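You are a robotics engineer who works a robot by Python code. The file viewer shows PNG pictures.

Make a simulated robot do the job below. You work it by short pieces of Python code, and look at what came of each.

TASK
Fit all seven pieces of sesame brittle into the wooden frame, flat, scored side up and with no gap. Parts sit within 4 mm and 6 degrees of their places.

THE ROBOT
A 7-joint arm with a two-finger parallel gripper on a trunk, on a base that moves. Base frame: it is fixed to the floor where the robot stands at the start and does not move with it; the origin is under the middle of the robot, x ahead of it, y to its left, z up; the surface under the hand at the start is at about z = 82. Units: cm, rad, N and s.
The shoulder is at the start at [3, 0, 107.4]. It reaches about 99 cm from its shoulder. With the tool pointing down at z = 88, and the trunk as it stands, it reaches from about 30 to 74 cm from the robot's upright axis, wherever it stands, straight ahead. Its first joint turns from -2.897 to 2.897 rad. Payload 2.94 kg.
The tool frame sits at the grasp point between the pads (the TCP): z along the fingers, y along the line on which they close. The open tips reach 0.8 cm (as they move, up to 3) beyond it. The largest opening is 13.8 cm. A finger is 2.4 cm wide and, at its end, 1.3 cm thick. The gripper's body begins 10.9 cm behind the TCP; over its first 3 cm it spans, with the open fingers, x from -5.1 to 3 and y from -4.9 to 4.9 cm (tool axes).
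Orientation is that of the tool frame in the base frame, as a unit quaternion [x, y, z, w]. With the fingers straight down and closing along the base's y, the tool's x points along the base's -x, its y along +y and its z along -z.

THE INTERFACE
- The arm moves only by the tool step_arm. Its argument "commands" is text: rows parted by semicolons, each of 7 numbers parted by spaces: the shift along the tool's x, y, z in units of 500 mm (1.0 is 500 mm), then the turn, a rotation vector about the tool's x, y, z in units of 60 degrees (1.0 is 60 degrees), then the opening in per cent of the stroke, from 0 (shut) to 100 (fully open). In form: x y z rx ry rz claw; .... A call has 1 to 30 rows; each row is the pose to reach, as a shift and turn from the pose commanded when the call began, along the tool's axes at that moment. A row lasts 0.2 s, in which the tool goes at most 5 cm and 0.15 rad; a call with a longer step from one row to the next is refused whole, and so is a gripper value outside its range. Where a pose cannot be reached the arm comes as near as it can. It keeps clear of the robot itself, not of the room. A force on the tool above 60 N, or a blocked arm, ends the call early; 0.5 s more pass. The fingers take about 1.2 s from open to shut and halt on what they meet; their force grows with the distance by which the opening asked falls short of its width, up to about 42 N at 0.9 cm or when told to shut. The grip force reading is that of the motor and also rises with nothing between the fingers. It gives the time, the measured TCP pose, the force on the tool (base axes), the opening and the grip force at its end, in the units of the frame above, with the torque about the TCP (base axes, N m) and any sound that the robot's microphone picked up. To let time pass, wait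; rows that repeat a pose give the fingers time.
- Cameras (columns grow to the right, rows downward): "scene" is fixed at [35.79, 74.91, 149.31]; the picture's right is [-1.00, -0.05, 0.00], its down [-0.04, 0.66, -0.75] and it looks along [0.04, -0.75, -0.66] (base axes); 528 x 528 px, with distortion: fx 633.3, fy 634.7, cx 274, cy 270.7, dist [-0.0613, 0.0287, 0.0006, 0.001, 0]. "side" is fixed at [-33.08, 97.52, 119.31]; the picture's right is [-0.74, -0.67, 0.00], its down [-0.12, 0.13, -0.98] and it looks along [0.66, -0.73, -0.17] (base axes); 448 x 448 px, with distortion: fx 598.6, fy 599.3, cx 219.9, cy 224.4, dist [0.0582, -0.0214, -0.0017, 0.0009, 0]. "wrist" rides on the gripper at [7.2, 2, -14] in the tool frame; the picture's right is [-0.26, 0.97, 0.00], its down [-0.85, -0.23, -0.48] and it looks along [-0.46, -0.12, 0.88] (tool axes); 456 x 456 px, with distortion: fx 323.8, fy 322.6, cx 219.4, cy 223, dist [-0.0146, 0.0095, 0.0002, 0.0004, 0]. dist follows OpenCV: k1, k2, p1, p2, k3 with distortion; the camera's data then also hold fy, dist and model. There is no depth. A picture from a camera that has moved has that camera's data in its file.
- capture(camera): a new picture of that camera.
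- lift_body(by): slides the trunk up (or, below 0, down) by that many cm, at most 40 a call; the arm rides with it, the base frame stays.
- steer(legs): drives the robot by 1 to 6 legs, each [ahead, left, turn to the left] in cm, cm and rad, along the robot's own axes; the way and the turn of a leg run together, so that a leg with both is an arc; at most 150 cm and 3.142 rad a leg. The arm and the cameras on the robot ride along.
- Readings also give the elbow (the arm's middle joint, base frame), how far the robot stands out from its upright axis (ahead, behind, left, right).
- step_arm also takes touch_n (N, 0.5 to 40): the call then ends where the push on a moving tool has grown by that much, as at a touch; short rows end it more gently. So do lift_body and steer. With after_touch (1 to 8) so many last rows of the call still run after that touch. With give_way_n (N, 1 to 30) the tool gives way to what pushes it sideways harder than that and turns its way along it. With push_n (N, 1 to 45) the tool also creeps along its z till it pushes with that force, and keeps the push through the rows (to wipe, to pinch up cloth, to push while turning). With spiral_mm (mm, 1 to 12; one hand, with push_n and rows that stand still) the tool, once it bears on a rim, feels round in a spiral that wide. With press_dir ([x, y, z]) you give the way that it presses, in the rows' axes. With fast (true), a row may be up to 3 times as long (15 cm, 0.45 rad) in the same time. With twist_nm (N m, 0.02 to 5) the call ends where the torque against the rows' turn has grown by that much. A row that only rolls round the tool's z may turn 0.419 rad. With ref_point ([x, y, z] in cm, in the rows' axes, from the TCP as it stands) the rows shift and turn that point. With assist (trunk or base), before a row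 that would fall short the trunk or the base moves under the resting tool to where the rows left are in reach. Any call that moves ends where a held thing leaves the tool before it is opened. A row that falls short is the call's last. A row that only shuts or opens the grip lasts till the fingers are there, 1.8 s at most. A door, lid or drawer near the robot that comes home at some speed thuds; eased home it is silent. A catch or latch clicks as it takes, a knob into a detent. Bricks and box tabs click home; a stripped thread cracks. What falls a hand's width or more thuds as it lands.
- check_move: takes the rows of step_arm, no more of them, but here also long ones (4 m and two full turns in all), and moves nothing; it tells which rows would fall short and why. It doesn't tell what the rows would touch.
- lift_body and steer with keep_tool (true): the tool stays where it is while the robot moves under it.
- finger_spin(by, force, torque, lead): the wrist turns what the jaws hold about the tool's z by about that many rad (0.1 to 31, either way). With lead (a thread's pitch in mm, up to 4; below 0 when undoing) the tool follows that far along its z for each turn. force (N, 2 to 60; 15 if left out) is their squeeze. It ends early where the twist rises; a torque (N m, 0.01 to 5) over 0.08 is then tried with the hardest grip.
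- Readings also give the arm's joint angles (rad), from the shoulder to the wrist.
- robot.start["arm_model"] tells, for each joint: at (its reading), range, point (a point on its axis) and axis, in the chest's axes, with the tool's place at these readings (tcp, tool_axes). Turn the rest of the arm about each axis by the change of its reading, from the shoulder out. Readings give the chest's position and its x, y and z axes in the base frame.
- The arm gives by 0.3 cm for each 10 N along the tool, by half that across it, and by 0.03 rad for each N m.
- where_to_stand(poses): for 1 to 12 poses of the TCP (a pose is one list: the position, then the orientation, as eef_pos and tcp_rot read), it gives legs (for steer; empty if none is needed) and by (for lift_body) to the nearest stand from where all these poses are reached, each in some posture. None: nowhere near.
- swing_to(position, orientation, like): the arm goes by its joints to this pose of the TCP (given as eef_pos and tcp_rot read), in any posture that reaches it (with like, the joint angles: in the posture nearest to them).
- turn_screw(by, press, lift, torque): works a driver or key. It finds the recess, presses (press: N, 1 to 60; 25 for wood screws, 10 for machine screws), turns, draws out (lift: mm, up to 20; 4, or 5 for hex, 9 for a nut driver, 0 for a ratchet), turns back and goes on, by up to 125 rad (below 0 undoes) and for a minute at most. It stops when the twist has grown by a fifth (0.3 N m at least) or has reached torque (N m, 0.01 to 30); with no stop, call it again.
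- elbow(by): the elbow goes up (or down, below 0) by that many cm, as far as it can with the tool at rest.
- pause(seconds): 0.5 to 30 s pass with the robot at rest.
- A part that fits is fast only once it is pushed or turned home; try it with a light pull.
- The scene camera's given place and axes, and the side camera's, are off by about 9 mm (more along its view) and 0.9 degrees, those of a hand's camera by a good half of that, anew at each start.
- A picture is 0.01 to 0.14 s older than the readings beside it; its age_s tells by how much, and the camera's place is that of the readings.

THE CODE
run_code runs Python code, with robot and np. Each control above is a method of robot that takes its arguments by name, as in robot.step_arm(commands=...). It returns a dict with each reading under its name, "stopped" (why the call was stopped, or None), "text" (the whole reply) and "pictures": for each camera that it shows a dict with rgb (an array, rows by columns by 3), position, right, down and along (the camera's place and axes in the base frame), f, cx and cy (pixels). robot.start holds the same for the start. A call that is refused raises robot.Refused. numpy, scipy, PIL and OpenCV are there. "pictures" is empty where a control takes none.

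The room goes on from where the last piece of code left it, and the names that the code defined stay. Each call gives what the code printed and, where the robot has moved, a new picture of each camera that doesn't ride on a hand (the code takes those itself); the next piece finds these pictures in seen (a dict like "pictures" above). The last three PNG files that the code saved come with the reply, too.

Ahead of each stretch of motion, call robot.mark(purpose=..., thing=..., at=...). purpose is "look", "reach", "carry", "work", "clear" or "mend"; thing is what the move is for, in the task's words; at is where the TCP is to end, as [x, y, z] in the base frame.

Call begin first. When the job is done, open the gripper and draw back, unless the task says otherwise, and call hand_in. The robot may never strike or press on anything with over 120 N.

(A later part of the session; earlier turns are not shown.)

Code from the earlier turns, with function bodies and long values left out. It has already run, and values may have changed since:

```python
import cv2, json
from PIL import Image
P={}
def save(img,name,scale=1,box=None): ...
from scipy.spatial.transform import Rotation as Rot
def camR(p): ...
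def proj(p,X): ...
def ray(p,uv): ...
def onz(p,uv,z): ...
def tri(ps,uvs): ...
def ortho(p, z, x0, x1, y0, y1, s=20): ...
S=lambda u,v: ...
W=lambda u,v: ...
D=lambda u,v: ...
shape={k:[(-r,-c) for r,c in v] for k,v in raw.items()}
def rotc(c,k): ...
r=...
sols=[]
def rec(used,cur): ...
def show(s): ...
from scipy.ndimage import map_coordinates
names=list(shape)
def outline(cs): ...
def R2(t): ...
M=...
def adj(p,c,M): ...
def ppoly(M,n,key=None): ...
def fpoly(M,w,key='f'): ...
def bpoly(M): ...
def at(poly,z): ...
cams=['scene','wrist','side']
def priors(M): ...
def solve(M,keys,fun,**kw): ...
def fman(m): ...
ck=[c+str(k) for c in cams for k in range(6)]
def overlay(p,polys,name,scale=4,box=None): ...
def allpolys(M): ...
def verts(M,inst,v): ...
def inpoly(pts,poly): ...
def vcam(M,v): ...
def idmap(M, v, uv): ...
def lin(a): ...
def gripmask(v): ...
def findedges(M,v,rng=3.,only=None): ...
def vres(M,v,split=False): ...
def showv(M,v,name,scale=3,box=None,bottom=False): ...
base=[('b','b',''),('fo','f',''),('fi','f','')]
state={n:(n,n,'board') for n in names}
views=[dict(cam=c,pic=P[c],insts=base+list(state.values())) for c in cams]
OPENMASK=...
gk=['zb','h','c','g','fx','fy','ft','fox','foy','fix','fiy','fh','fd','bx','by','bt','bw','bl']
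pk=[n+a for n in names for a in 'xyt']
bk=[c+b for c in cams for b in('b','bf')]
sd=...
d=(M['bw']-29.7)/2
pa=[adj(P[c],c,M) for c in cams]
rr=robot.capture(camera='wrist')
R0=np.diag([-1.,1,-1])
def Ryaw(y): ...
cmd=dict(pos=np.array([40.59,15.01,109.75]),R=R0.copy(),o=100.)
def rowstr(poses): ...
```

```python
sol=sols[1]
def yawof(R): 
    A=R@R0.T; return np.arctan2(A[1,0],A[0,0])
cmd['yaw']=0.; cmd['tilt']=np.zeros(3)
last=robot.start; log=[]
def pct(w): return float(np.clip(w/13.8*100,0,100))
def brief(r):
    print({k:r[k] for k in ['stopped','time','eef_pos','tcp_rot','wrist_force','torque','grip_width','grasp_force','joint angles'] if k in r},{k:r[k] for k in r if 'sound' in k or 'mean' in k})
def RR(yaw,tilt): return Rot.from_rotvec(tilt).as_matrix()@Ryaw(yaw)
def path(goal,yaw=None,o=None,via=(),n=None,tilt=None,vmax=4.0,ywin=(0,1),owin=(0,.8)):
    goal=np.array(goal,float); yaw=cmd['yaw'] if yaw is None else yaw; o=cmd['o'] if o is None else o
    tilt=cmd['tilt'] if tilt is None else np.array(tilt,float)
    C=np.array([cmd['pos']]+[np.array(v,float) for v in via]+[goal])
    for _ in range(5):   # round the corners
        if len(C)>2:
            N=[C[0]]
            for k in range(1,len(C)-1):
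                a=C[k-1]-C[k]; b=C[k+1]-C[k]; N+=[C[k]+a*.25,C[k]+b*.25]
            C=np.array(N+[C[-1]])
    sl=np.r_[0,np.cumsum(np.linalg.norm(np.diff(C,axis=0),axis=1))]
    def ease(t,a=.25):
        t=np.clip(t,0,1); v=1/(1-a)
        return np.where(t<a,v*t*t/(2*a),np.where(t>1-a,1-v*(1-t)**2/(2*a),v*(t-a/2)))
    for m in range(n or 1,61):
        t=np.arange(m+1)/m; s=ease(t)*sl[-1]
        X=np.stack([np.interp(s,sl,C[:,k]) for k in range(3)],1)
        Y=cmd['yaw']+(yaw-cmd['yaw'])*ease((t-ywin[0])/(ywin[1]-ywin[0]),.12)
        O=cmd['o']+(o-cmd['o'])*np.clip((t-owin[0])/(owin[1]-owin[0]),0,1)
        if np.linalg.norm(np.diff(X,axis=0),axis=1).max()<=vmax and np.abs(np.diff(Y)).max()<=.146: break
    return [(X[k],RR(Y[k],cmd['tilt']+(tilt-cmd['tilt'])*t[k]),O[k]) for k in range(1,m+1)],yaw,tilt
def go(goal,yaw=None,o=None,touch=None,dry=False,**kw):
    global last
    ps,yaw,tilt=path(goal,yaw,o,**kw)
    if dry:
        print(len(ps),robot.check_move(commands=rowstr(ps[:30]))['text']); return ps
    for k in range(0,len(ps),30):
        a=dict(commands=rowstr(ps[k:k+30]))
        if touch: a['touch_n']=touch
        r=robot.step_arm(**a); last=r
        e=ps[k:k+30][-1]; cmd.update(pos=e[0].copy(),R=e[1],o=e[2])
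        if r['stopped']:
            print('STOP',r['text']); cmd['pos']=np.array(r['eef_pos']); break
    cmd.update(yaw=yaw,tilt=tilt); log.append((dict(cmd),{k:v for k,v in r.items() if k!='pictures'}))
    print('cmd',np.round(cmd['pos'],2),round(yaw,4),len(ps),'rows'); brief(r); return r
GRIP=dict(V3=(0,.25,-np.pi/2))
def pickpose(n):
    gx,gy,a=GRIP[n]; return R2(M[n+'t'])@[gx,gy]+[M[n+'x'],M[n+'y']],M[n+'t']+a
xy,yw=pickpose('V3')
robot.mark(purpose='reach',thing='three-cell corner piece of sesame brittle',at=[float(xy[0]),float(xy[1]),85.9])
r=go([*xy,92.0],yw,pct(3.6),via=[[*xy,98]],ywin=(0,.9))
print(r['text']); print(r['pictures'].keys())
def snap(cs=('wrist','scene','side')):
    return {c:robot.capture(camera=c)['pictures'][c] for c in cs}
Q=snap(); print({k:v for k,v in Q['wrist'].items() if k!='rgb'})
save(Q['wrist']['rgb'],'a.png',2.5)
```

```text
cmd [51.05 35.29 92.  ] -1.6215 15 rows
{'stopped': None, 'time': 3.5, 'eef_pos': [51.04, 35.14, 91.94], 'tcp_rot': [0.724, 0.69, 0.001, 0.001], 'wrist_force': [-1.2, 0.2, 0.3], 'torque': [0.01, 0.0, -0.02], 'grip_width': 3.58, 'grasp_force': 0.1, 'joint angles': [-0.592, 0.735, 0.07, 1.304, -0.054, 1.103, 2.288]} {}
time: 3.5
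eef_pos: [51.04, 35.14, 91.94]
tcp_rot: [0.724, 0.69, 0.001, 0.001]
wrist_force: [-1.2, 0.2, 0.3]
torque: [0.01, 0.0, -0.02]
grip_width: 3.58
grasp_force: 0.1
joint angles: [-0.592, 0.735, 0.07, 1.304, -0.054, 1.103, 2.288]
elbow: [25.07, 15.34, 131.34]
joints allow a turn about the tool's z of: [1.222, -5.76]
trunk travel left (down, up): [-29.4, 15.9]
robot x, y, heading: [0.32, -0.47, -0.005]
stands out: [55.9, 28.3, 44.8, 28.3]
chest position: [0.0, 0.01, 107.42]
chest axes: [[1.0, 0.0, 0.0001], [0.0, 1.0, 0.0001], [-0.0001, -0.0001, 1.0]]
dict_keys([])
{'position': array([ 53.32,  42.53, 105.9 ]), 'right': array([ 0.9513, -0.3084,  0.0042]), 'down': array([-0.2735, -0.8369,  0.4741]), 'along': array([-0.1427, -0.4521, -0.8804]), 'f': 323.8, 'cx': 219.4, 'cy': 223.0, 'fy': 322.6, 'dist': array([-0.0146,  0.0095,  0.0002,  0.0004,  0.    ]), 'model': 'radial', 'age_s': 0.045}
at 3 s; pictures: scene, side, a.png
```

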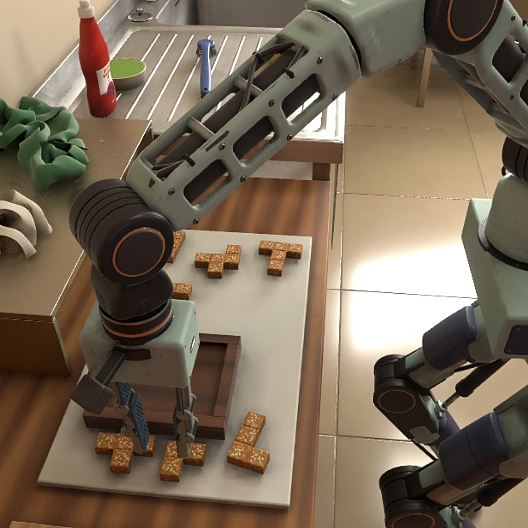

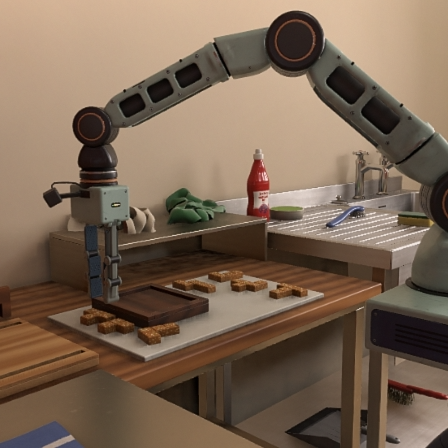

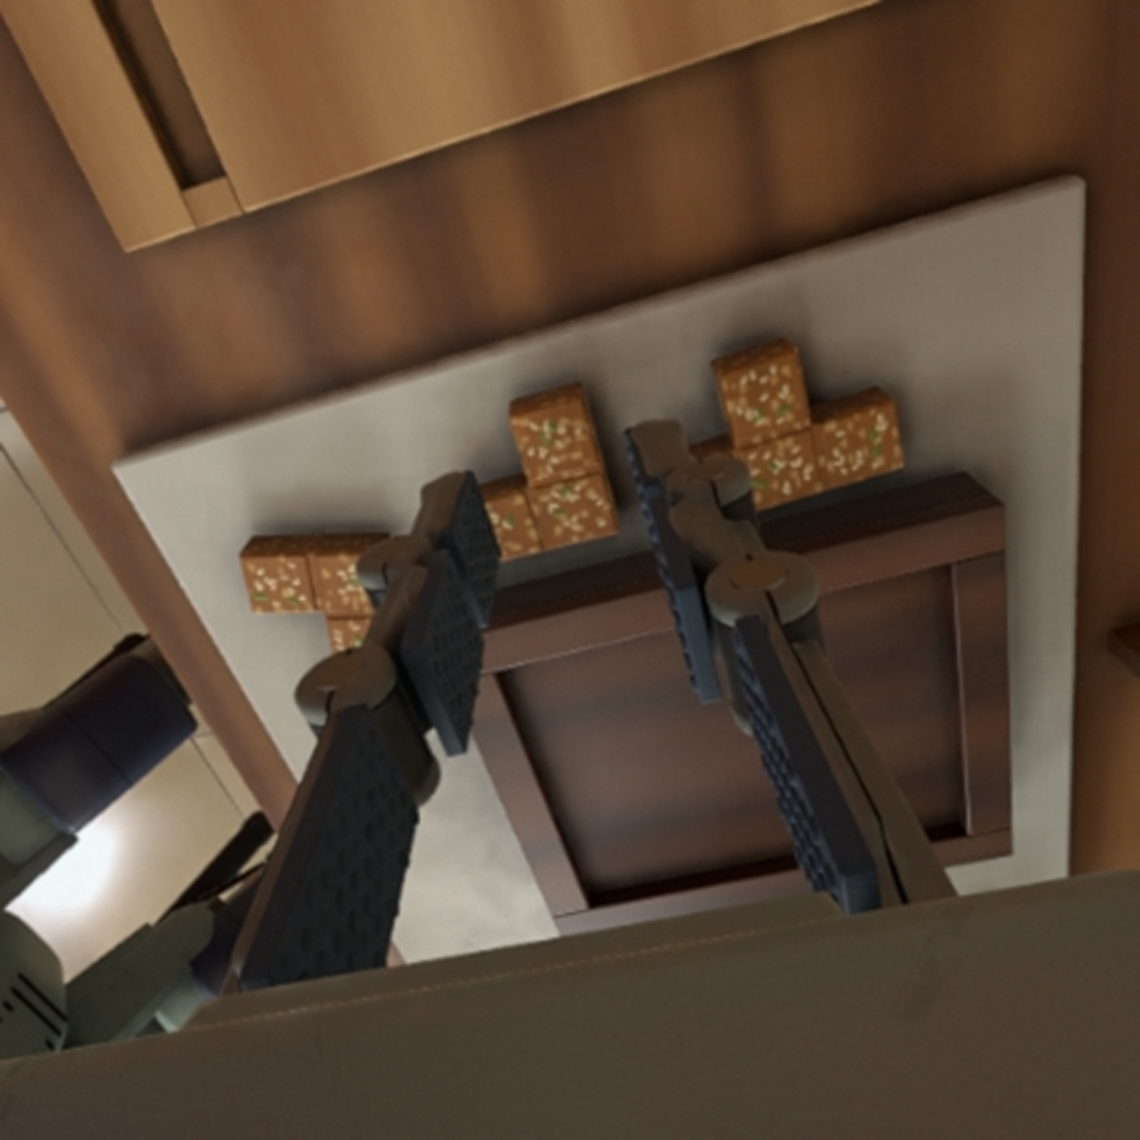

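```python
print({k:v for k,v in rr['pictures']['wrist'].items() if k in('position','right','down','along')})
for _ in range(3):
    q=snap(['wrist'])['wrist']; print({k:v for k,v in q.items() if k in('position','right','down','along')})
AM=robot.start['arm_model']
def fk(r):
    R=np.eye(3);t=np.zeros(3)
    for q,q0,p,a in zip(r['joint angles'],AM['at'],AM['point'],AM['axis']):
        a=np.array(a)/np.linalg.norm(a); Rj=Rot.from_rotvec(a*(q-q0)).as_matrix(); t=t+R@(np.array(p)-Rj@p); R=R@Rj
    C=np.array(r['chest axes']).T
    return C@(R@AM['tcp']+t)+r['chest position'],C@R@np.array(AM['tool_axes']).T
for x,pc in ((robot.start,P['wrist']),(last,Q['wrist'])):
    p,R=fk(x); print(p,x['eef_pos'],yawof(R),R[:,2]); R1=Rot.from_quat(x['tcp_rot']).as_matrix()
    print(R1.T@(pc['position']-x['eef_pos']),np.round(camR(pc)@R1,4))
save(Q['wrist']['rgb'],'a.png',8,(150,140,310,290))
```

```text
{'position': array([ 33.21,  17.  , 123.52]), 'right': array([2.622e-01, 9.650e-01, 9.000e-04]), 'down': array([ 0.8483, -0.231 ,  0.4765]), 'along': array([ 0.4599, -0.1242, -0.8792])}
{'position': array([ 53.32,  42.53, 105.9 ]), 'right': array([ 0.9513, -0.3084,  0.0042]), 'down': array([-0.2735, -0.8369,  0.4741]), 'along': array([-0.1427, -0.4521, -0.8804])}
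{'position': array([ 53.32,  42.53, 105.9 ]), 'right': array([ 0.9513, -0.3084,  0.0042]), 'down': array([-0.2735, -0.8369,  0.4741]), 'along': array([-0.1427, -0.4521, -0.8804])}
{'position': array([ 53.32,  42.53, 105.9 ]), 'right': array([ 0.9513, -0.3084,  0.0042]), 'down': array([-0.2735, -0.8369,  0.4741]), 'along': array([-0.1427, -0.4521, -0.8804])}
[ 40.56622494  15.00802451 109.70289727] [40.61, 15.03, 109.77] -0.0015020143011472017 [-1.06123386e-03  2.90940965e-04 -9.99999400e-01]
[  7.4    1.97 -13.75] [[-2.622e-01  9.650e-01 -9.000e-04]
 [-8.483e-01 -2.310e-01 -4.764e-01]
 [-4.600e-01 -1.242e-01  8.792e-01]]
[50.91959626 35.25151577 91.95590883] [51.04, 35.14, 91.94] -1.6197186411408464 [ 1.90177758e-03 -1.51770475e-04 -9.99998195e-01]
[  7.49199137   1.96164094 -13.95400051] [[-0.2624  0.965  -0.0015]
 [-0.8491 -0.2316 -0.4748]
 [-0.4585 -0.1233  0.8801]]
at 3 s; pictures: a.png
```

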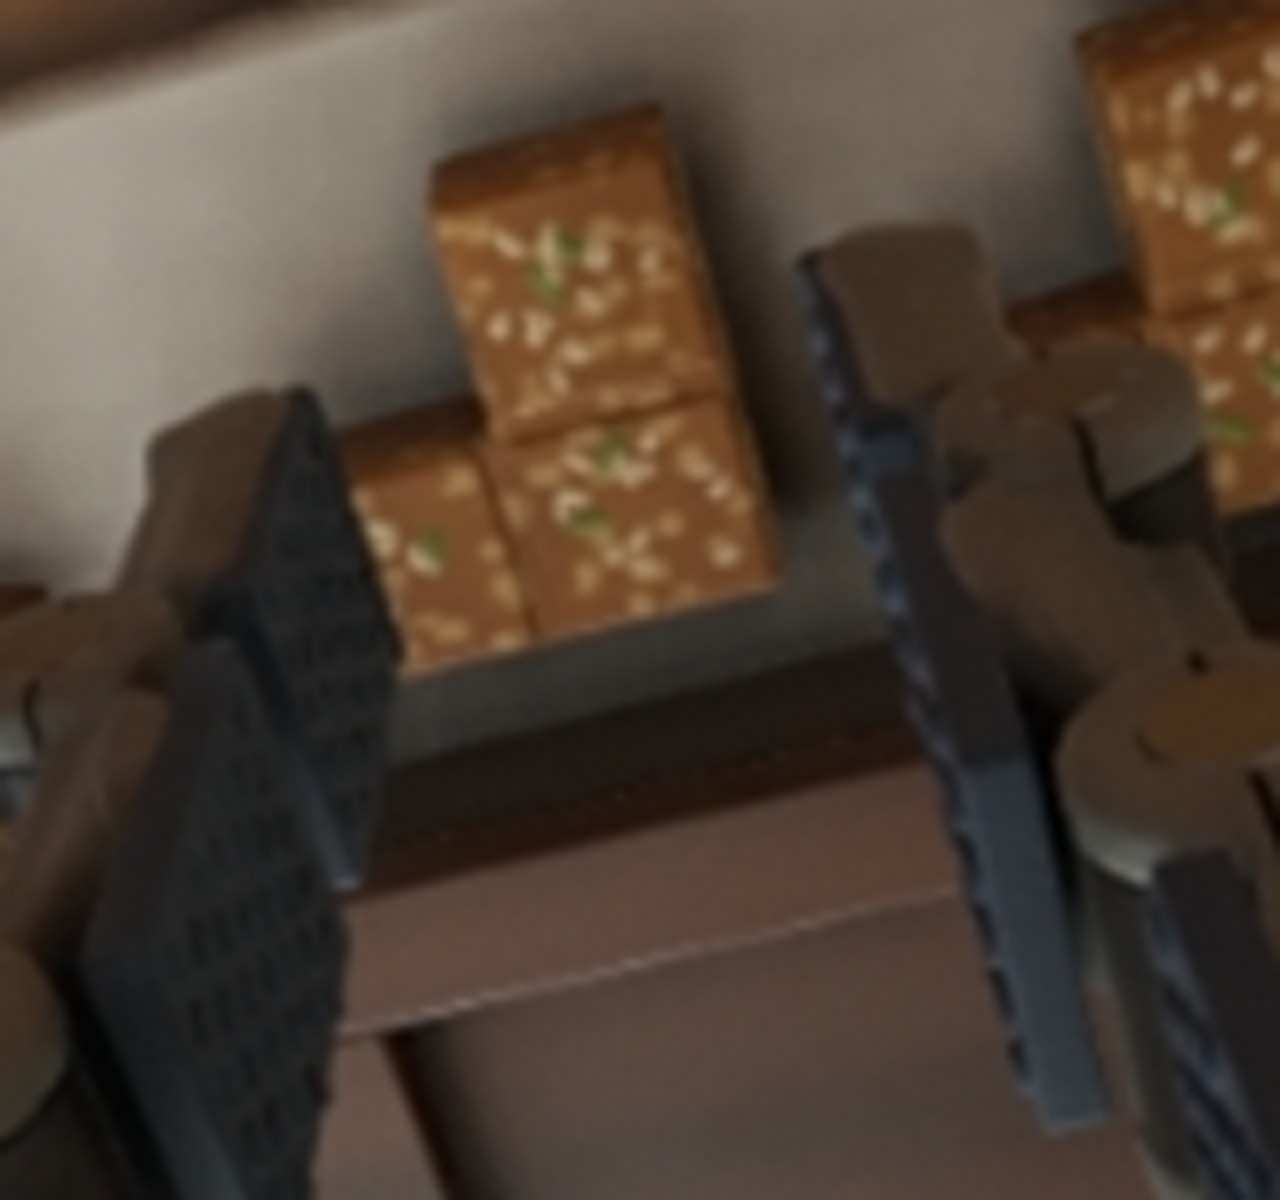

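```python
mount=dict(P['wrist']); mount['position']=np.array([7.45,1.965,-13.85])
mount['right'],mount['down'],mount['along']=np.array([[-.2623,.965,-.0012],[-.8487,-.2313,-.4756],[-.4592,-.1238,.8797]])
def toolfromcam(pc):
    R=camR(pc).T@camR(mount); return pc['position']-R@mount['position'],R
def reach(w): return float(np.interp(w,[0,2.2,3.6,5,7,13.8],[2.95,3,3,2.95,2.75,.8]))
def fingermask(w):
    p=adj(mount,'wrist',M); L=[]; z=reach(w)
    for s in(-1,1):
        for (y0,y1,z0,z1,xw) in [(0,1.35,z,z-3.2,1.2),(.3,2.1,z-2.8,z-4.9,1.4),(0,1.6,z-3.2,z-8.2,1.2),(.3,2.1,z-7.2,z-9.4,1.4)]:
            X=np.array([[x,s*(w/2+y),zz] for x in(-xw,xw) for y in(y0,y1) for zz in(z0,z1)]); L.append(cv2.convexHull(proj(p,X).astype(np.float32))[:,0])
        X=np.array([[x,s*(w/2+y),z-8.5] for x in(-1.2,1.2) for y in(0,1.6)]+[[x,s*y,-11.] for x in(-1.2,1.2) for y in(1.6,3.6)]); L.append(cv2.convexHull(proj(p,X).astype(np.float32))[:,0])
    L.append(np.array([W(0,1055),W(200,1000),W(820,890),W(1140,862),W(1140,1140),W(0,1140)]))
    return L
nview=[0]
def wview(pc,w,insts=None):
    i='w%d_'%nview[0]; nview[0]+=1
    for k in range(6): M[i+str(k)]=0.
    pos,R=toolfromcam(pc)
    return dict(cam='wrist',pic=pc,id=i,insts=insts or base+list(state.values()),mask=fingermask(w),pos=pos,R=R,w=w,cmd=dict(cmd),read={k:v for k,v in last.items() if k!='pictures'})
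def gripmask(v):
    m=np.zeros(v['pic']['rgb'].shape[:2],np.uint8)
    for q in v.get('mask',[]): cv2.fillPoly(m,[np.round(q).astype(np.int32)],1)
    return cv2.dilate(m,np.ones((9,9),np.uint8))
v0=wview(P['wrist'],13.8); v0['mask']+=OPENMASK; v0['obs']=views[1]['obs']; v0['read']=robot.start; v0['cmd']=dict(pos=np.array([40.59,15.01,109.75]),R=R0,yaw=0.); views[1]=v0
v1=wview(Q['wrist'],3.58); views.append(v1)
C8=lambda u,v,b,s=8:np.array([b[0]+(u+.5)/s-.5,b[1]+(v+.5)/s-.5])
# (opening key, reach key, side, x sign, upper, pixel)
pads=[('o0','r0',1,1,0,C8(172,168,(330,140))),('o0','r0',1,-1,0,C8(200,503,(330,140))),('o0','r0',1,1,1,C8(425,355,(330,140))),('o0','r0',1,-1,1,C8(438,732,(330,140))),
 ('o0','r0',-1,1,0,W(249,564)),('o0','r0',-1,-1,0,W(291,647)),('o0','r0',-1,-1,1,W(241,738)),
 ('o1','r1',-1,1,0,C8(312,388,(150,140))),('o1','r1',-1,-1,0,C8(402,655,(150,140))),('o1','r1',-1,-1,1,C8(360,885,(150,140))),('o1','r1',1,1,0,C8(797,260,(150,140))),('o1','r1',1,1,1,C8(862,440,(150,140)))]
M.update(o0=13.8,r0=.8,o1=3.59,r1=3.0,pw=2.2,pl=3.2)
def padres(m):
    p=adj(mount,'wrist',m)
    X=np.array([[xs*m['pw']/2,s*m[o]/2,m[rk]-u*m['pl']] for o,rk,s,xs,u,_ in pads])
    return np.r_[((proj(p,X)-np.array([q[-1] for q in pads]))/.7).ravel(),(m['o0']-13.8)/.06,(m['r0']-.8)/.05,(m['o1']-3.59)/.06]
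def vprior(m,vs): return np.array([m[v['id']+str(k)]/(.07 if k<3 else .001) for v in vs if 'id' in v for k in range(6)])
def vkeys(vs): return [v['id']+str(k) for v in vs if 'id' in v for k in range(6)]
padk=['o0','r0','o1','r1','pw','pl']
def full(m): return np.concatenate([vres(m,v) for v in views]+[priors(m),padres(m),vprior(m,views)])
showv(M,v1,'a.png',2.5)
for rng in (6,3):
    findedges(M,v1,rng); solve(M,vkeys([v1]),lambda m:np.r_[vres(m,v1),vprior(m,[v1])/8])
print([round(M[k],3) for k in vkeys([v1])])
for rng in (2,1.5):
    for v in views: findedges(M,v,rng)
    s,sd=solve(M,gk+pk+ck+bk+padk+vkeys(views),full,max_nfev=25)
    v1['mask']=fingermask(3.58)
for k in sd: print(k,round(M[k],4),round(sd[k],4),end=' | ')
for v in views: print('\n',vres(M,v,True))
print(np.round(padres(M),1)); print(adj(mount,'wrist',M)['position'])
showv(M,v1,'b.png',2.5)
```

```text
[0.101, -0.545, -0.053, 0.005, 0.004, -0.001]
zb 82.6797 0.0972 | h 1.2685 0.018 | c 2.4044 0.0051 | g 0.116 0.0078 | fx 53.7037 0.0565 | fy 22.0165 0.0601 | ft -0.0351 0.0019 | fox 17.6974 0.0331 | foy 15.1916 0.035 | fix 14.5278 0.0221 | fiy 12.1377 0.0232 | fh 2.671 0.0156 | fd 0.7644 0.0243 | bx 50.8993 0.0654 | by 12.5535 0.0679 | bt -0.0358 0.0019 | bl 49.7917 0.0583 | T4x 59.4598 0.0586 | T4y 34.2547 0.0625 | T4t 0.0199 0.0035 | V3x 50.867 0.057 | V3y 34.8842 0.0591 | V3t -0.0483 0.0041 | Lax 43.0927 0.0559 | Lay 32.2654 0.0591 | Lat -0.2943 0.003 | N5x 62.1064 0.0726 | N5y 5.8531 0.0735 | N5t -0.0854 0.004 | Lbx 61.057 0.0851 | Lby -4.8672 0.0821 | Lbt -0.132 0.007 | F5x 52.7932 0.0777 | F5y -1.0979 0.0746 | F5t -0.0053 0.0046 | T5x 43.1848 0.0776 | T5y -2.5921 0.076 | T5t -0.1218 0.0038 | scene0 -0.2745 0.1254 | scene1 -0.2438 0.1122 | scene2 -0.1218 0.1086 | scene3 -0.0111 0.0009 | scene4 0.0067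 0.0016 | scene5 0.0036 0.0014 | wrist0 -0.1005 0.0283 | wrist1 0.2255 0.0346 | wrist2 -0.8793 0.0819 | wrist3 0.0062 0.0012 | wrist4 0.0072 0.0014 | wrist5 -0.0025 0.0015 | side0 0.5688 0.2686 | side1 0.0029 0.1633 | side2 -0.3404 0.1967 | side3 -0.0072 0.001 | side4 0.0002 0.0023 | side5 -0.0063 0.001 | sceneb 0.3373 0.0627 | scenebf 0.0036 0.0851 | wristb 0.2677 0.0749 | wristbf -0.0367 0.1037 | sideb 0.3605 0.0616 | sidebf -0.0986 0.1208 | o0 13.7911 0.0523 | r0 0.8269 0.049 | o1 3.7289 0.0329 | r1 2.8666 0.0703 | pw 2.3015 0.0255 | pl 3.2634 0.0403 | w0_0 -0.0951 0.0564 | w0_1 -0.0316 0.0574 | w0_2 -0.1078 0.0538 | w0_3 0.0001 0.0009 | w0_4 0.0001 0.0009 | w0_5 0.0009 0.0008 | w1_0 0.0798 0.057 | w1_1 -0.1313 0.0567 | w1_2 0.0247 0.0533 | w1_3 0.0001 0.0009 | w1_4 0.0005 0.0009 | w1_5 -0.0006 0.0008 | 
 {'b:b': (46, 0.09), 'fo:f': (50, 0.19), 'fi:f': (45, 0.16), 'T4:T4': (24, 0.31), 'V3:V3': (27, 0.51), 'La:La': (36, 0.15), 'N5:N5': (29, 0.14), 'Lb:Lb': (19, 0.09), 'F5:F5': (23, 0.17), 'T5:T5': (20, 0.3)}

 {'b:b': (60, 0.07), 'fo:f': (45, 0.33), 'fi:f': (32, 0.16), 'V3:V3': (13, 0.2), 'La:La': (40, 0.28), 'N5:N5': (28, 0.2), 'Lb:Lb': (15, 0.15), 'F5:F5': (27, 0.18), 'T5:T5': (38, 0.36)}

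 {'b:b': (8, 0.28), 'fo:f': (7, 0.31), 'fi:f': (26, 0.29), 'T4:T4': (10, 0.11), 'V3:V3': (8, 0.1), 'La:La': (19, 0.17), 'N5:N5': (8, 0.19), 'Lb:Lb': (1, 0.15), 'F5:F5': (9, 0.07), 'T5:T5': (10, 0.16)}

 {'b:b': (34, 0.08), 'fo:f': (37, 0.15), 'fi:f': (47, 0.16), 'T4:T4': (37, 0.38), 'V3:V3': (34, 0.36), 'La:La': (22, 0.12)}
[ 2.3 -0.3  2.1 -2.1 -2.   1.8 -1.6  1.4 -1.5 -0.8 -0.7 -1.   1.2  0.8
 -0.6 -0.1 -0.1 -0.3  2.4  0.3  1.6 -0.2 -2.3  0.6 -0.1  0.5  2.3]
[  7.68873534   1.92468968 -14.73061107]
at 3 s; pictures: a.png, b.png
```

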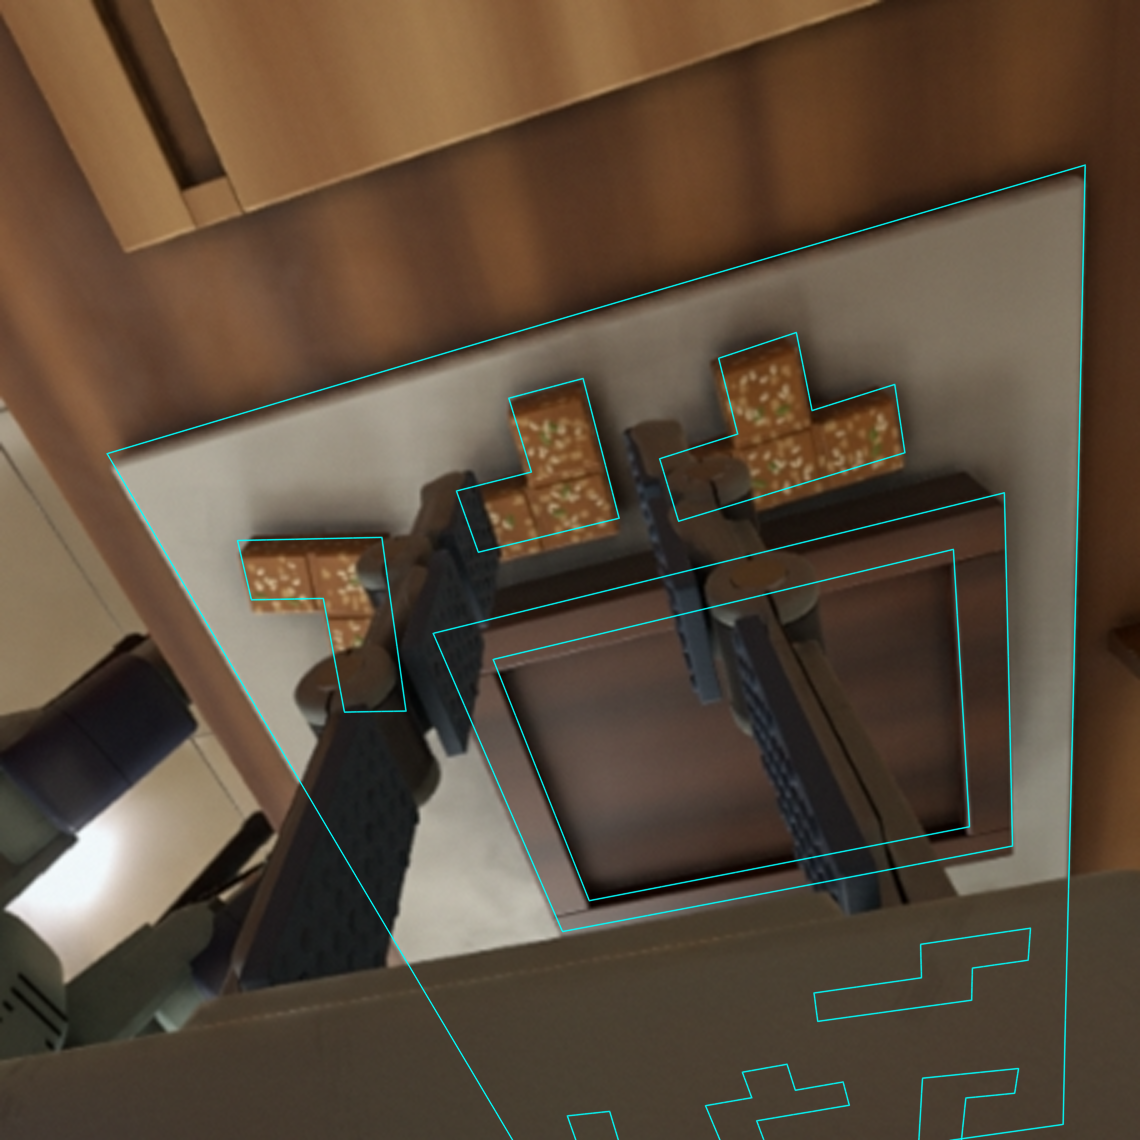

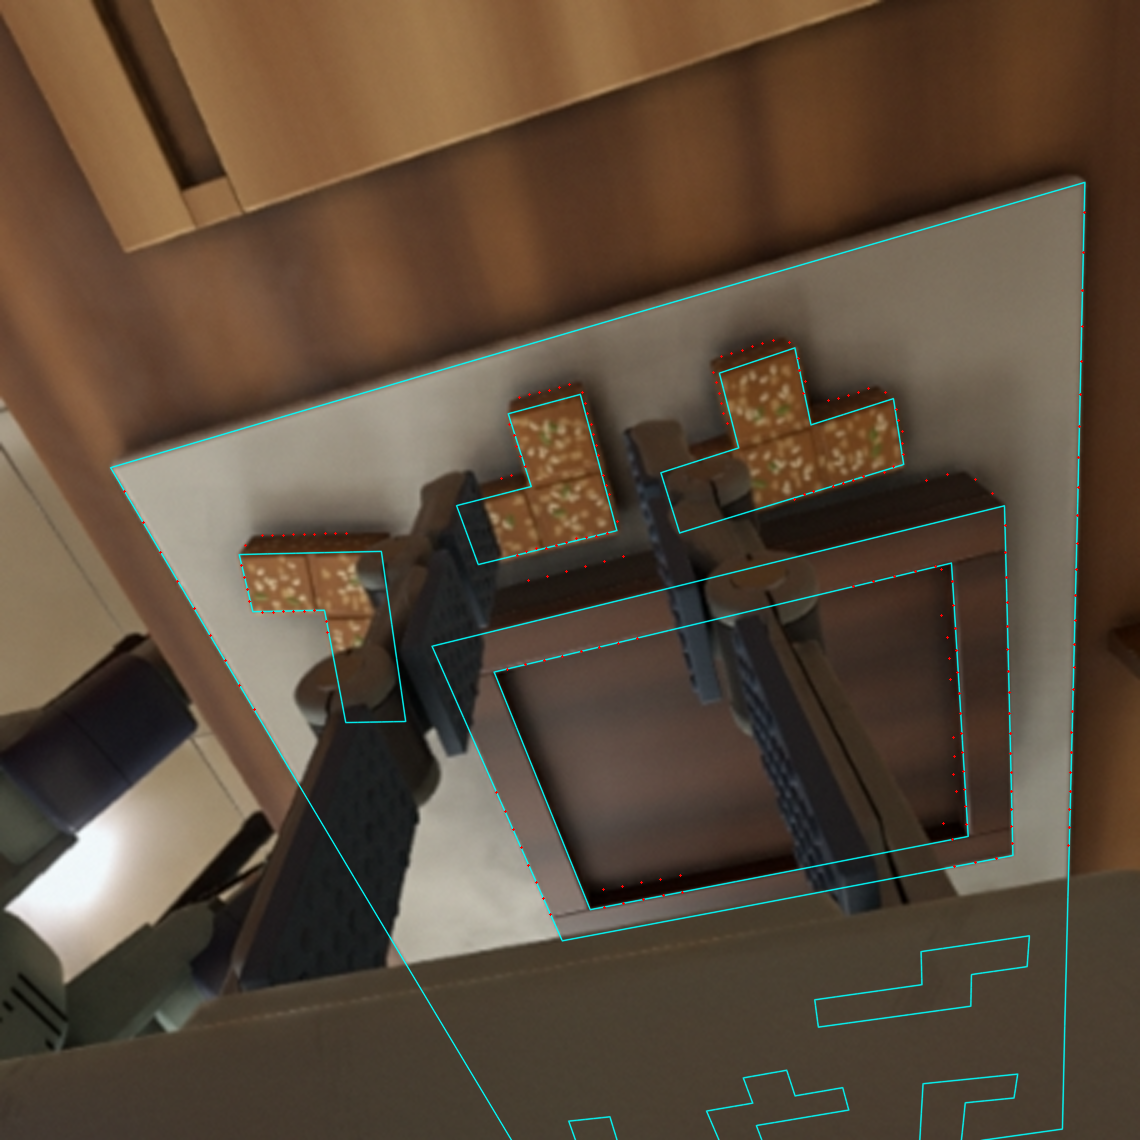

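```python
def tipboxes(pos,R,w,z,pw=2.3,th=1.3,pl=3.25):
    L=[]
    for s in(-1,1):
        L.append(np.array([[-pw/2,s*w/2,z],[pw/2,s*w/2,z],[pw/2,s*(w/2+th),z],[-pw/2,s*(w/2+th),z]])@R.T+pos)
        L.append(np.array([[-pw/2,s*w/2,z],[pw/2,s*w/2,z],[pw/2,s*w/2,z-pl],[-pw/2,s*w/2,z-pl]])@R.T+pos)
    return L
Q1=Q
overlay(adj(P['side'],'side',M),tipboxes(v0['cmd']['pos'],R0,13.8,.8),'a.png',12,(175,145,270,195))
overlay(adj(Q['side'],'side',M),tipboxes(cmd['pos'],cmd['R'],3.6,2.95),'b.png',14,(70,255,140,315))
overlay(adj(Q['scene'],'scene',M),tipboxes(cmd['pos'],cmd['R'],3.6,2.95),'c.png',11,(110,390,215,470))
```

```text
at 3 s; pictures: a.png, b.png, c.png
```

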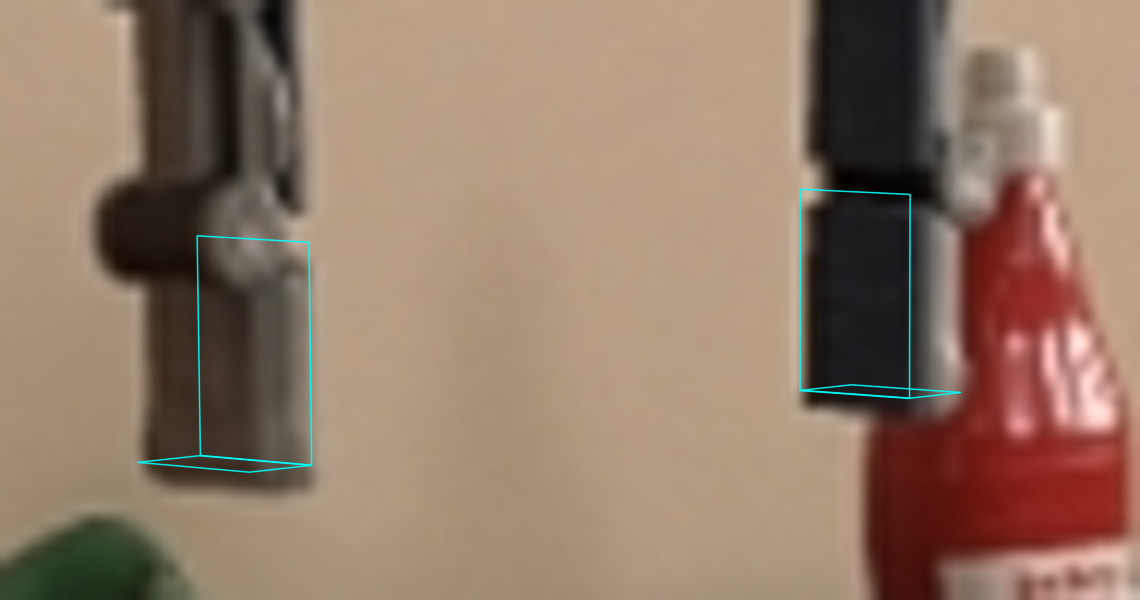

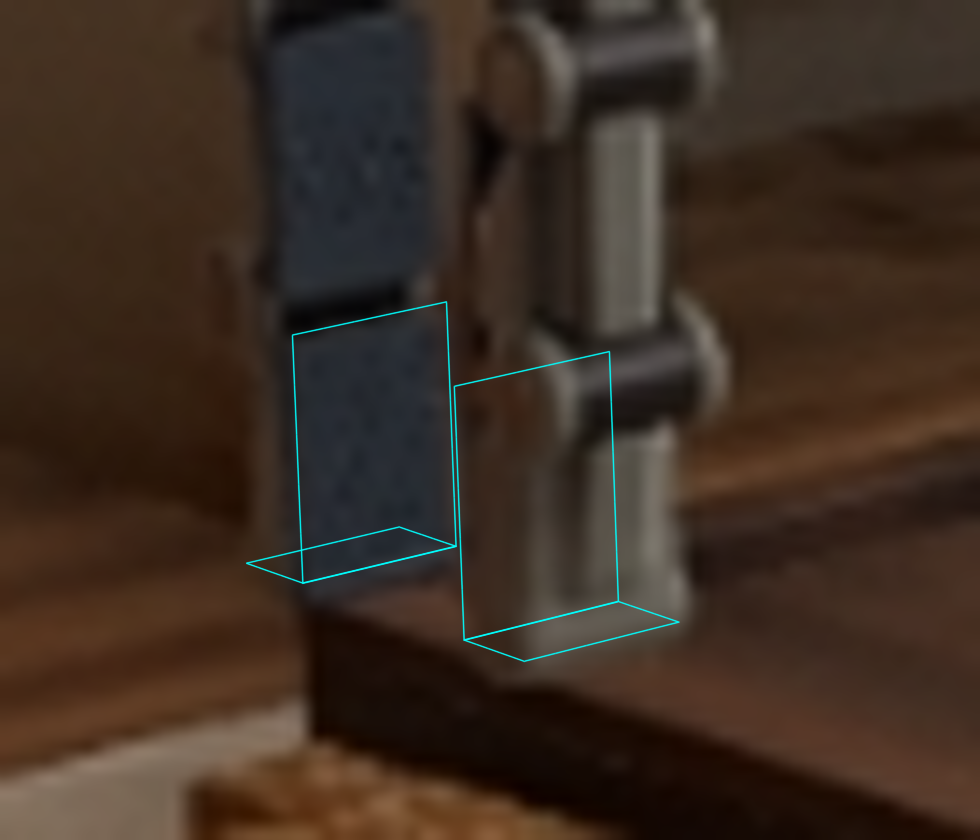

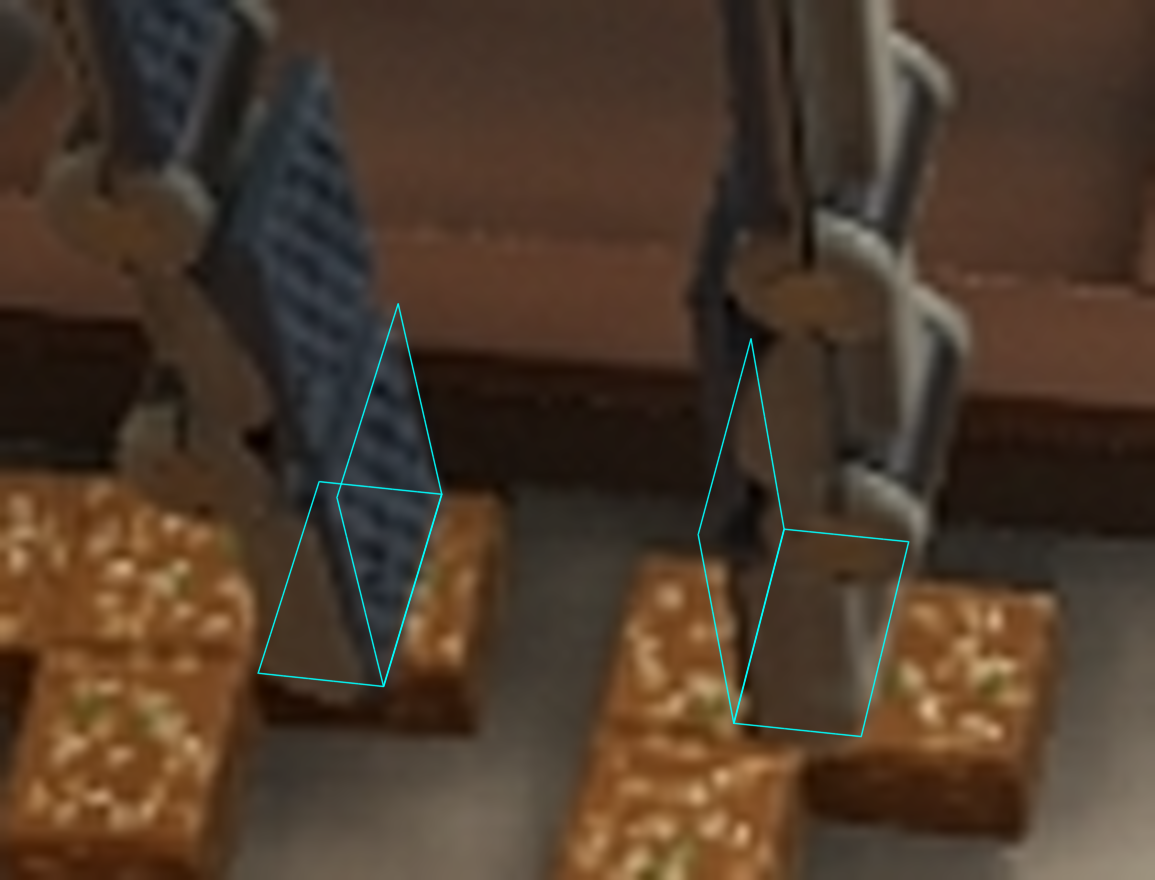

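```python
for c in cams: M[c+'F']=0.
def adj(p,c,M):
    R=camR(p); q=dict(p)
    q['position']=np.asarray(p['position'])+np.array([M[c+str(k)] for k in range(3)])@R
    R=Rot.from_rotvec([M[c+str(k)] for k in range(3,6)]).as_matrix()@R
    q['right'],q['down'],q['along']=R
    if c+'F' in M: q['f']=p['f']*(1+M[c+'F']); q['fy']=p['fy']*(1+M[c+'F'])
    return q
def priors(M):
    r=[]
    for c,s in (('scene',1),('side',1),('wrist',.6)):
        r+=[M[c+str(k)]/((.5,.5,1.1)[k]*s) for k in range(3)]+[M[c+str(k)]/(.0095*s) for k in range(3,6)]+[M[c+'b']/.2,M[c+'bf']/.2,M[c+'F']/.005]
    r+=[(M['g']-.08)/.05]
    return np.array(r)
ck=[c+str(k) for c in cams for k in range(6)]+[c+'F' for c in cams]
def vtool(m,v): return toolfromcam(adj(v['pic'],v['id'],m))
ext=[('side',v0,'o0','r0',-1,-1,C8(803,407,(175,145),12)),('side',v0,'o0','r0',-1,1,C8(915,414,(175,145),12)),('side',v0,'o0','r0',1,1,C8(314,487,(175,145),12)),
('side',v1,'o1','r1',1,1,C8(300,603,(70,255),14)),('side',v1,'o1','r1',1,-1,C8(448,568,(70,255),14)),
('scene',v1,'o1','r1',1,1,C8(378,703,(110,390),11)),('scene',v1,'o1','r1',1,-1,C8(440,505,(110,390),11)),('scene',v1,'o1','r1',-1,1,C8(732,737,(110,390),11)),
('scene',v0,'o0','r0',-1,1,C8(567,459,(200,100),7))]
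def extres(m):
    r=[]
    for c,v,o,rk,s,xs,uv in ext:
        pos,R=vtool(m,v); r.append((proj(adj(P[c],c,m),R@[xs*m['pw']/2,s*m[o]/2,m[rk]]+pos)-uv)/.5)
    return np.concatenate(r)
M['o0t']=0.;M['o1t']=0.; padk+=['o0t','o1t']
def padres(m):
    p=adj(mount,'wrist',m)
    X=np.array([[xs*m['pw']/2,s*(m[o]/2+u*m[o+'t']),m[rk]-u*m['pl']] for o,rk,s,xs,u,_ in pads])
    return np.r_[((proj(p,X)-np.array([q[-1] for q in pads]))/.7).ravel(),(m['o0']-13.8)/.12,(m['r0']-.8)/.05,(m['o1']-3.59)/.1,m['o0t']/.1,m['o1t']/.1]
def full(m): return np.concatenate([vres(m,v) for v in views]+[priors(m),padres(m),vprior(m,views),extres(m)])
s,sd=solve(M,gk+pk+ck+bk+padk+vkeys(views),full,max_nfev=25)
for k in sd: print(k,round(M[k],4),round(sd[k],4),end=' | ')
print(np.round(padres(M),1),np.round(extres(M),1)); print(adj(mount,'wrist',M)['position'])
for v in (v0,v1): print(vtool(M,v)[0],v['cmd']['pos'],v['read']['eef_pos'],fk(v['read'])[0])
xy,yw=pickpose('V3')
r=go([*xy,88.2],yw)
Q=snap(); v2=wview(Q['wrist'],3.58); views.append(v2)
def addview(v,extra=()):
    for rng in (5,2.5,2):
        findedges(M,v,rng); solve(M,vkeys([v])+list(extra),lambda m:np.r_[vres(m,v),vprior(m,[v])/(4 if rng>3 else 1)])
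    pos,R=vtool(M,v)
    print('seen',np.round(pos,2),round(yawof(R),4),np.round(R[:2,2],4),'cmd',np.round(v['cmd']['pos'],2),round(v['cmd']['yaw'],4),'read',v['read']['eef_pos'],'fk',np.round(fk(v['read'])[0],2),'cam',np.round(v['pos'],2)); print(vres(M,v,True))
addview(v2); showv(M,v2,'a.png',2.5)
```

```text
zb 82.9329 0.0818 | h 1.2686 0.0174 | c 2.4068 0.005 | g 0.1165 0.0076 | fx 53.6651 0.0564 | fy 22.1 0.0577 | ft -0.0355 0.0018 | fox 17.722 0.0309 | foy 15.2091 0.0332 | fix 14.5439 0.0221 | fiy 12.1554 0.0231 | fh 2.6807 0.0152 | fd 0.7666 0.0242 | bx 50.8654 0.0636 | by 12.6349 0.0645 | bt -0.0359 0.0019 | bl 49.8002 0.0592 | T4x 59.4375 0.059 | T4y 34.3413 0.061 | T4t 0.0196 0.0034 | V3x 50.8429 0.0575 | V3y 34.9755 0.0573 | V3t -0.0496 0.004 | Lax 43.0578 0.0565 | Lay 32.358 0.0566 | Lat -0.2958 0.0029 | N5x 62.0713 0.07 | N5y 5.9163 0.0704 | N5t -0.0866 0.0039 | Lbx 61.0152 0.081 | Lby -4.8175 0.0788 | Lbt -0.1332 0.007 | F5x 52.738 0.0746 | F5y -1.0329 0.0711 | F5t -0.0069 0.0046 | T5x 43.1173 0.0748 | T5y -2.51 0.0718 | T5t -0.1231 0.0038 | scene0 -0.2845 0.1233 | scene1 -0.4034 0.1001 | scene2 -0.0984 0.2601 | scene3 -0.0108 0.0009 | scene4 0.0059 0.0016 | scene5 0.0029 0.0013 | wrist0 -0.0741 0.0284 | wrist1 0.1885 0.0368 | wrist2 -1.0932 0.1011 | wrist3 0.0079 0.0012 | wrist4 0.008 0.0013 | wrist5 -0.0031 0.0015 | side0 0.4399 0.2445 | side1 -0.2095 0.1519 | side2 -0.2742 0.4993 | side3 -0.0075 0.0011 | side4 -0.0007 0.0021 | side5 -0.0062 0.001 | sceneF -0.004 0.0031 | wristF -0.0027 0.0025 | sideF -0.0021 0.0043 | sceneb 0.3313 0.06 | scenebf -0.0483 0.0771 | wristb 0.2633 0.0715 | wristbf -0.0851 0.0922 | sideb 0.3448 0.0586 | sidebf -0.0987 0.1105 | o0 13.8747 0.0538 | r0 0.8134 0.0494 | o1 3.7003 0.0376 | r1 2.9612 0.0633 | pw 2.3539 0.0242 | pl 3.2373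 0.0405 | o0t 0.1421 0.0295 | o1t 0.1326 0.0303 | w0_0 -0.048 0.0546 | w0_1 -0.0009 0.0566 | w0_2 -0.0706 0.0549 | w0_3 -0.0 0.0009 | w0_4 -0.0004 0.0009 | w0_5 0.0007 0.0008 | w1_0 0.031 0.0566 | w1_1 -0.0875 0.0552 | w1_2 0.038 0.0538 | w1_3 0.0001 0.0009 | w1_4 0.0009 0.0009 | w1_5 -0.0006 0.0008 | [ 0.3  0.3  0.3 -1.1 -0.5  0.6 -0.2  0.6 -0.6 -0.7  0.4 -0.6 -0.5  0.8
  0.1 -0.8  0.7 -0.8  0.1 -0.6  0.  -0.4 -0.6 -1.5  0.6  0.3  1.1  1.4
  1.3] [-0.6 -0.1 -0.6  0.1 -0.2 -0.5  0.7 -0.2  1.8 -0.6  0.  -1.7 -0.5 -1.3
  0.9 -1.  -0.9  0.6]
[  7.81149328   1.98516155 -14.90119478]
[ 40.62750992  14.99695574 109.73892618] [ 40.59  15.01 109.75] [40.61, 15.03, 109.77] [ 40.56622494  15.00802451 109.70289727]
[51.08055625 35.24200344 91.96308892] [51.05352422 35.2946639  92.        ] [51.04, 35.14, 91.94] [50.91959626 35.25151577 91.95590883]
cmd [50.86 35.23 88.2 ] -1.6204 1 rows
{'stopped': None, 'time': 4.1, 'eef_pos': [50.97, 35.14, 88.22], 'tcp_rot': [0.724, 0.69, 0.001, 0.001], 'wrist_force': [-0.6, 0.6, 0.0], 'torque': [-0.01, 0.0, 0.01], 'grip_width': 3.58, 'grasp_force': 0.1, 'joint angles': [-0.595, 0.78, 0.063, 1.335, -0.054, 1.026, 2.286]} {}
seen [51.1  35.18 88.22] -1.6193 [0.0013 0.0011] cmd [50.86 35.23 88.2 ] -1.6204 read [50.97, 35.14, 88.22] fk [50.98 35.2  88.3 ] cam [51.03 35.03 88.25]
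{'b:b': (12, 0.18), 'fo:f': (30, 0.24), 'fi:f': (42, 0.21), 'T4:T4': (40, 0.44), 'V3:V3': (39, 0.31), 'La:La': (24, 0.21)}
at 4 s; pictures: scene, side, a.png
```

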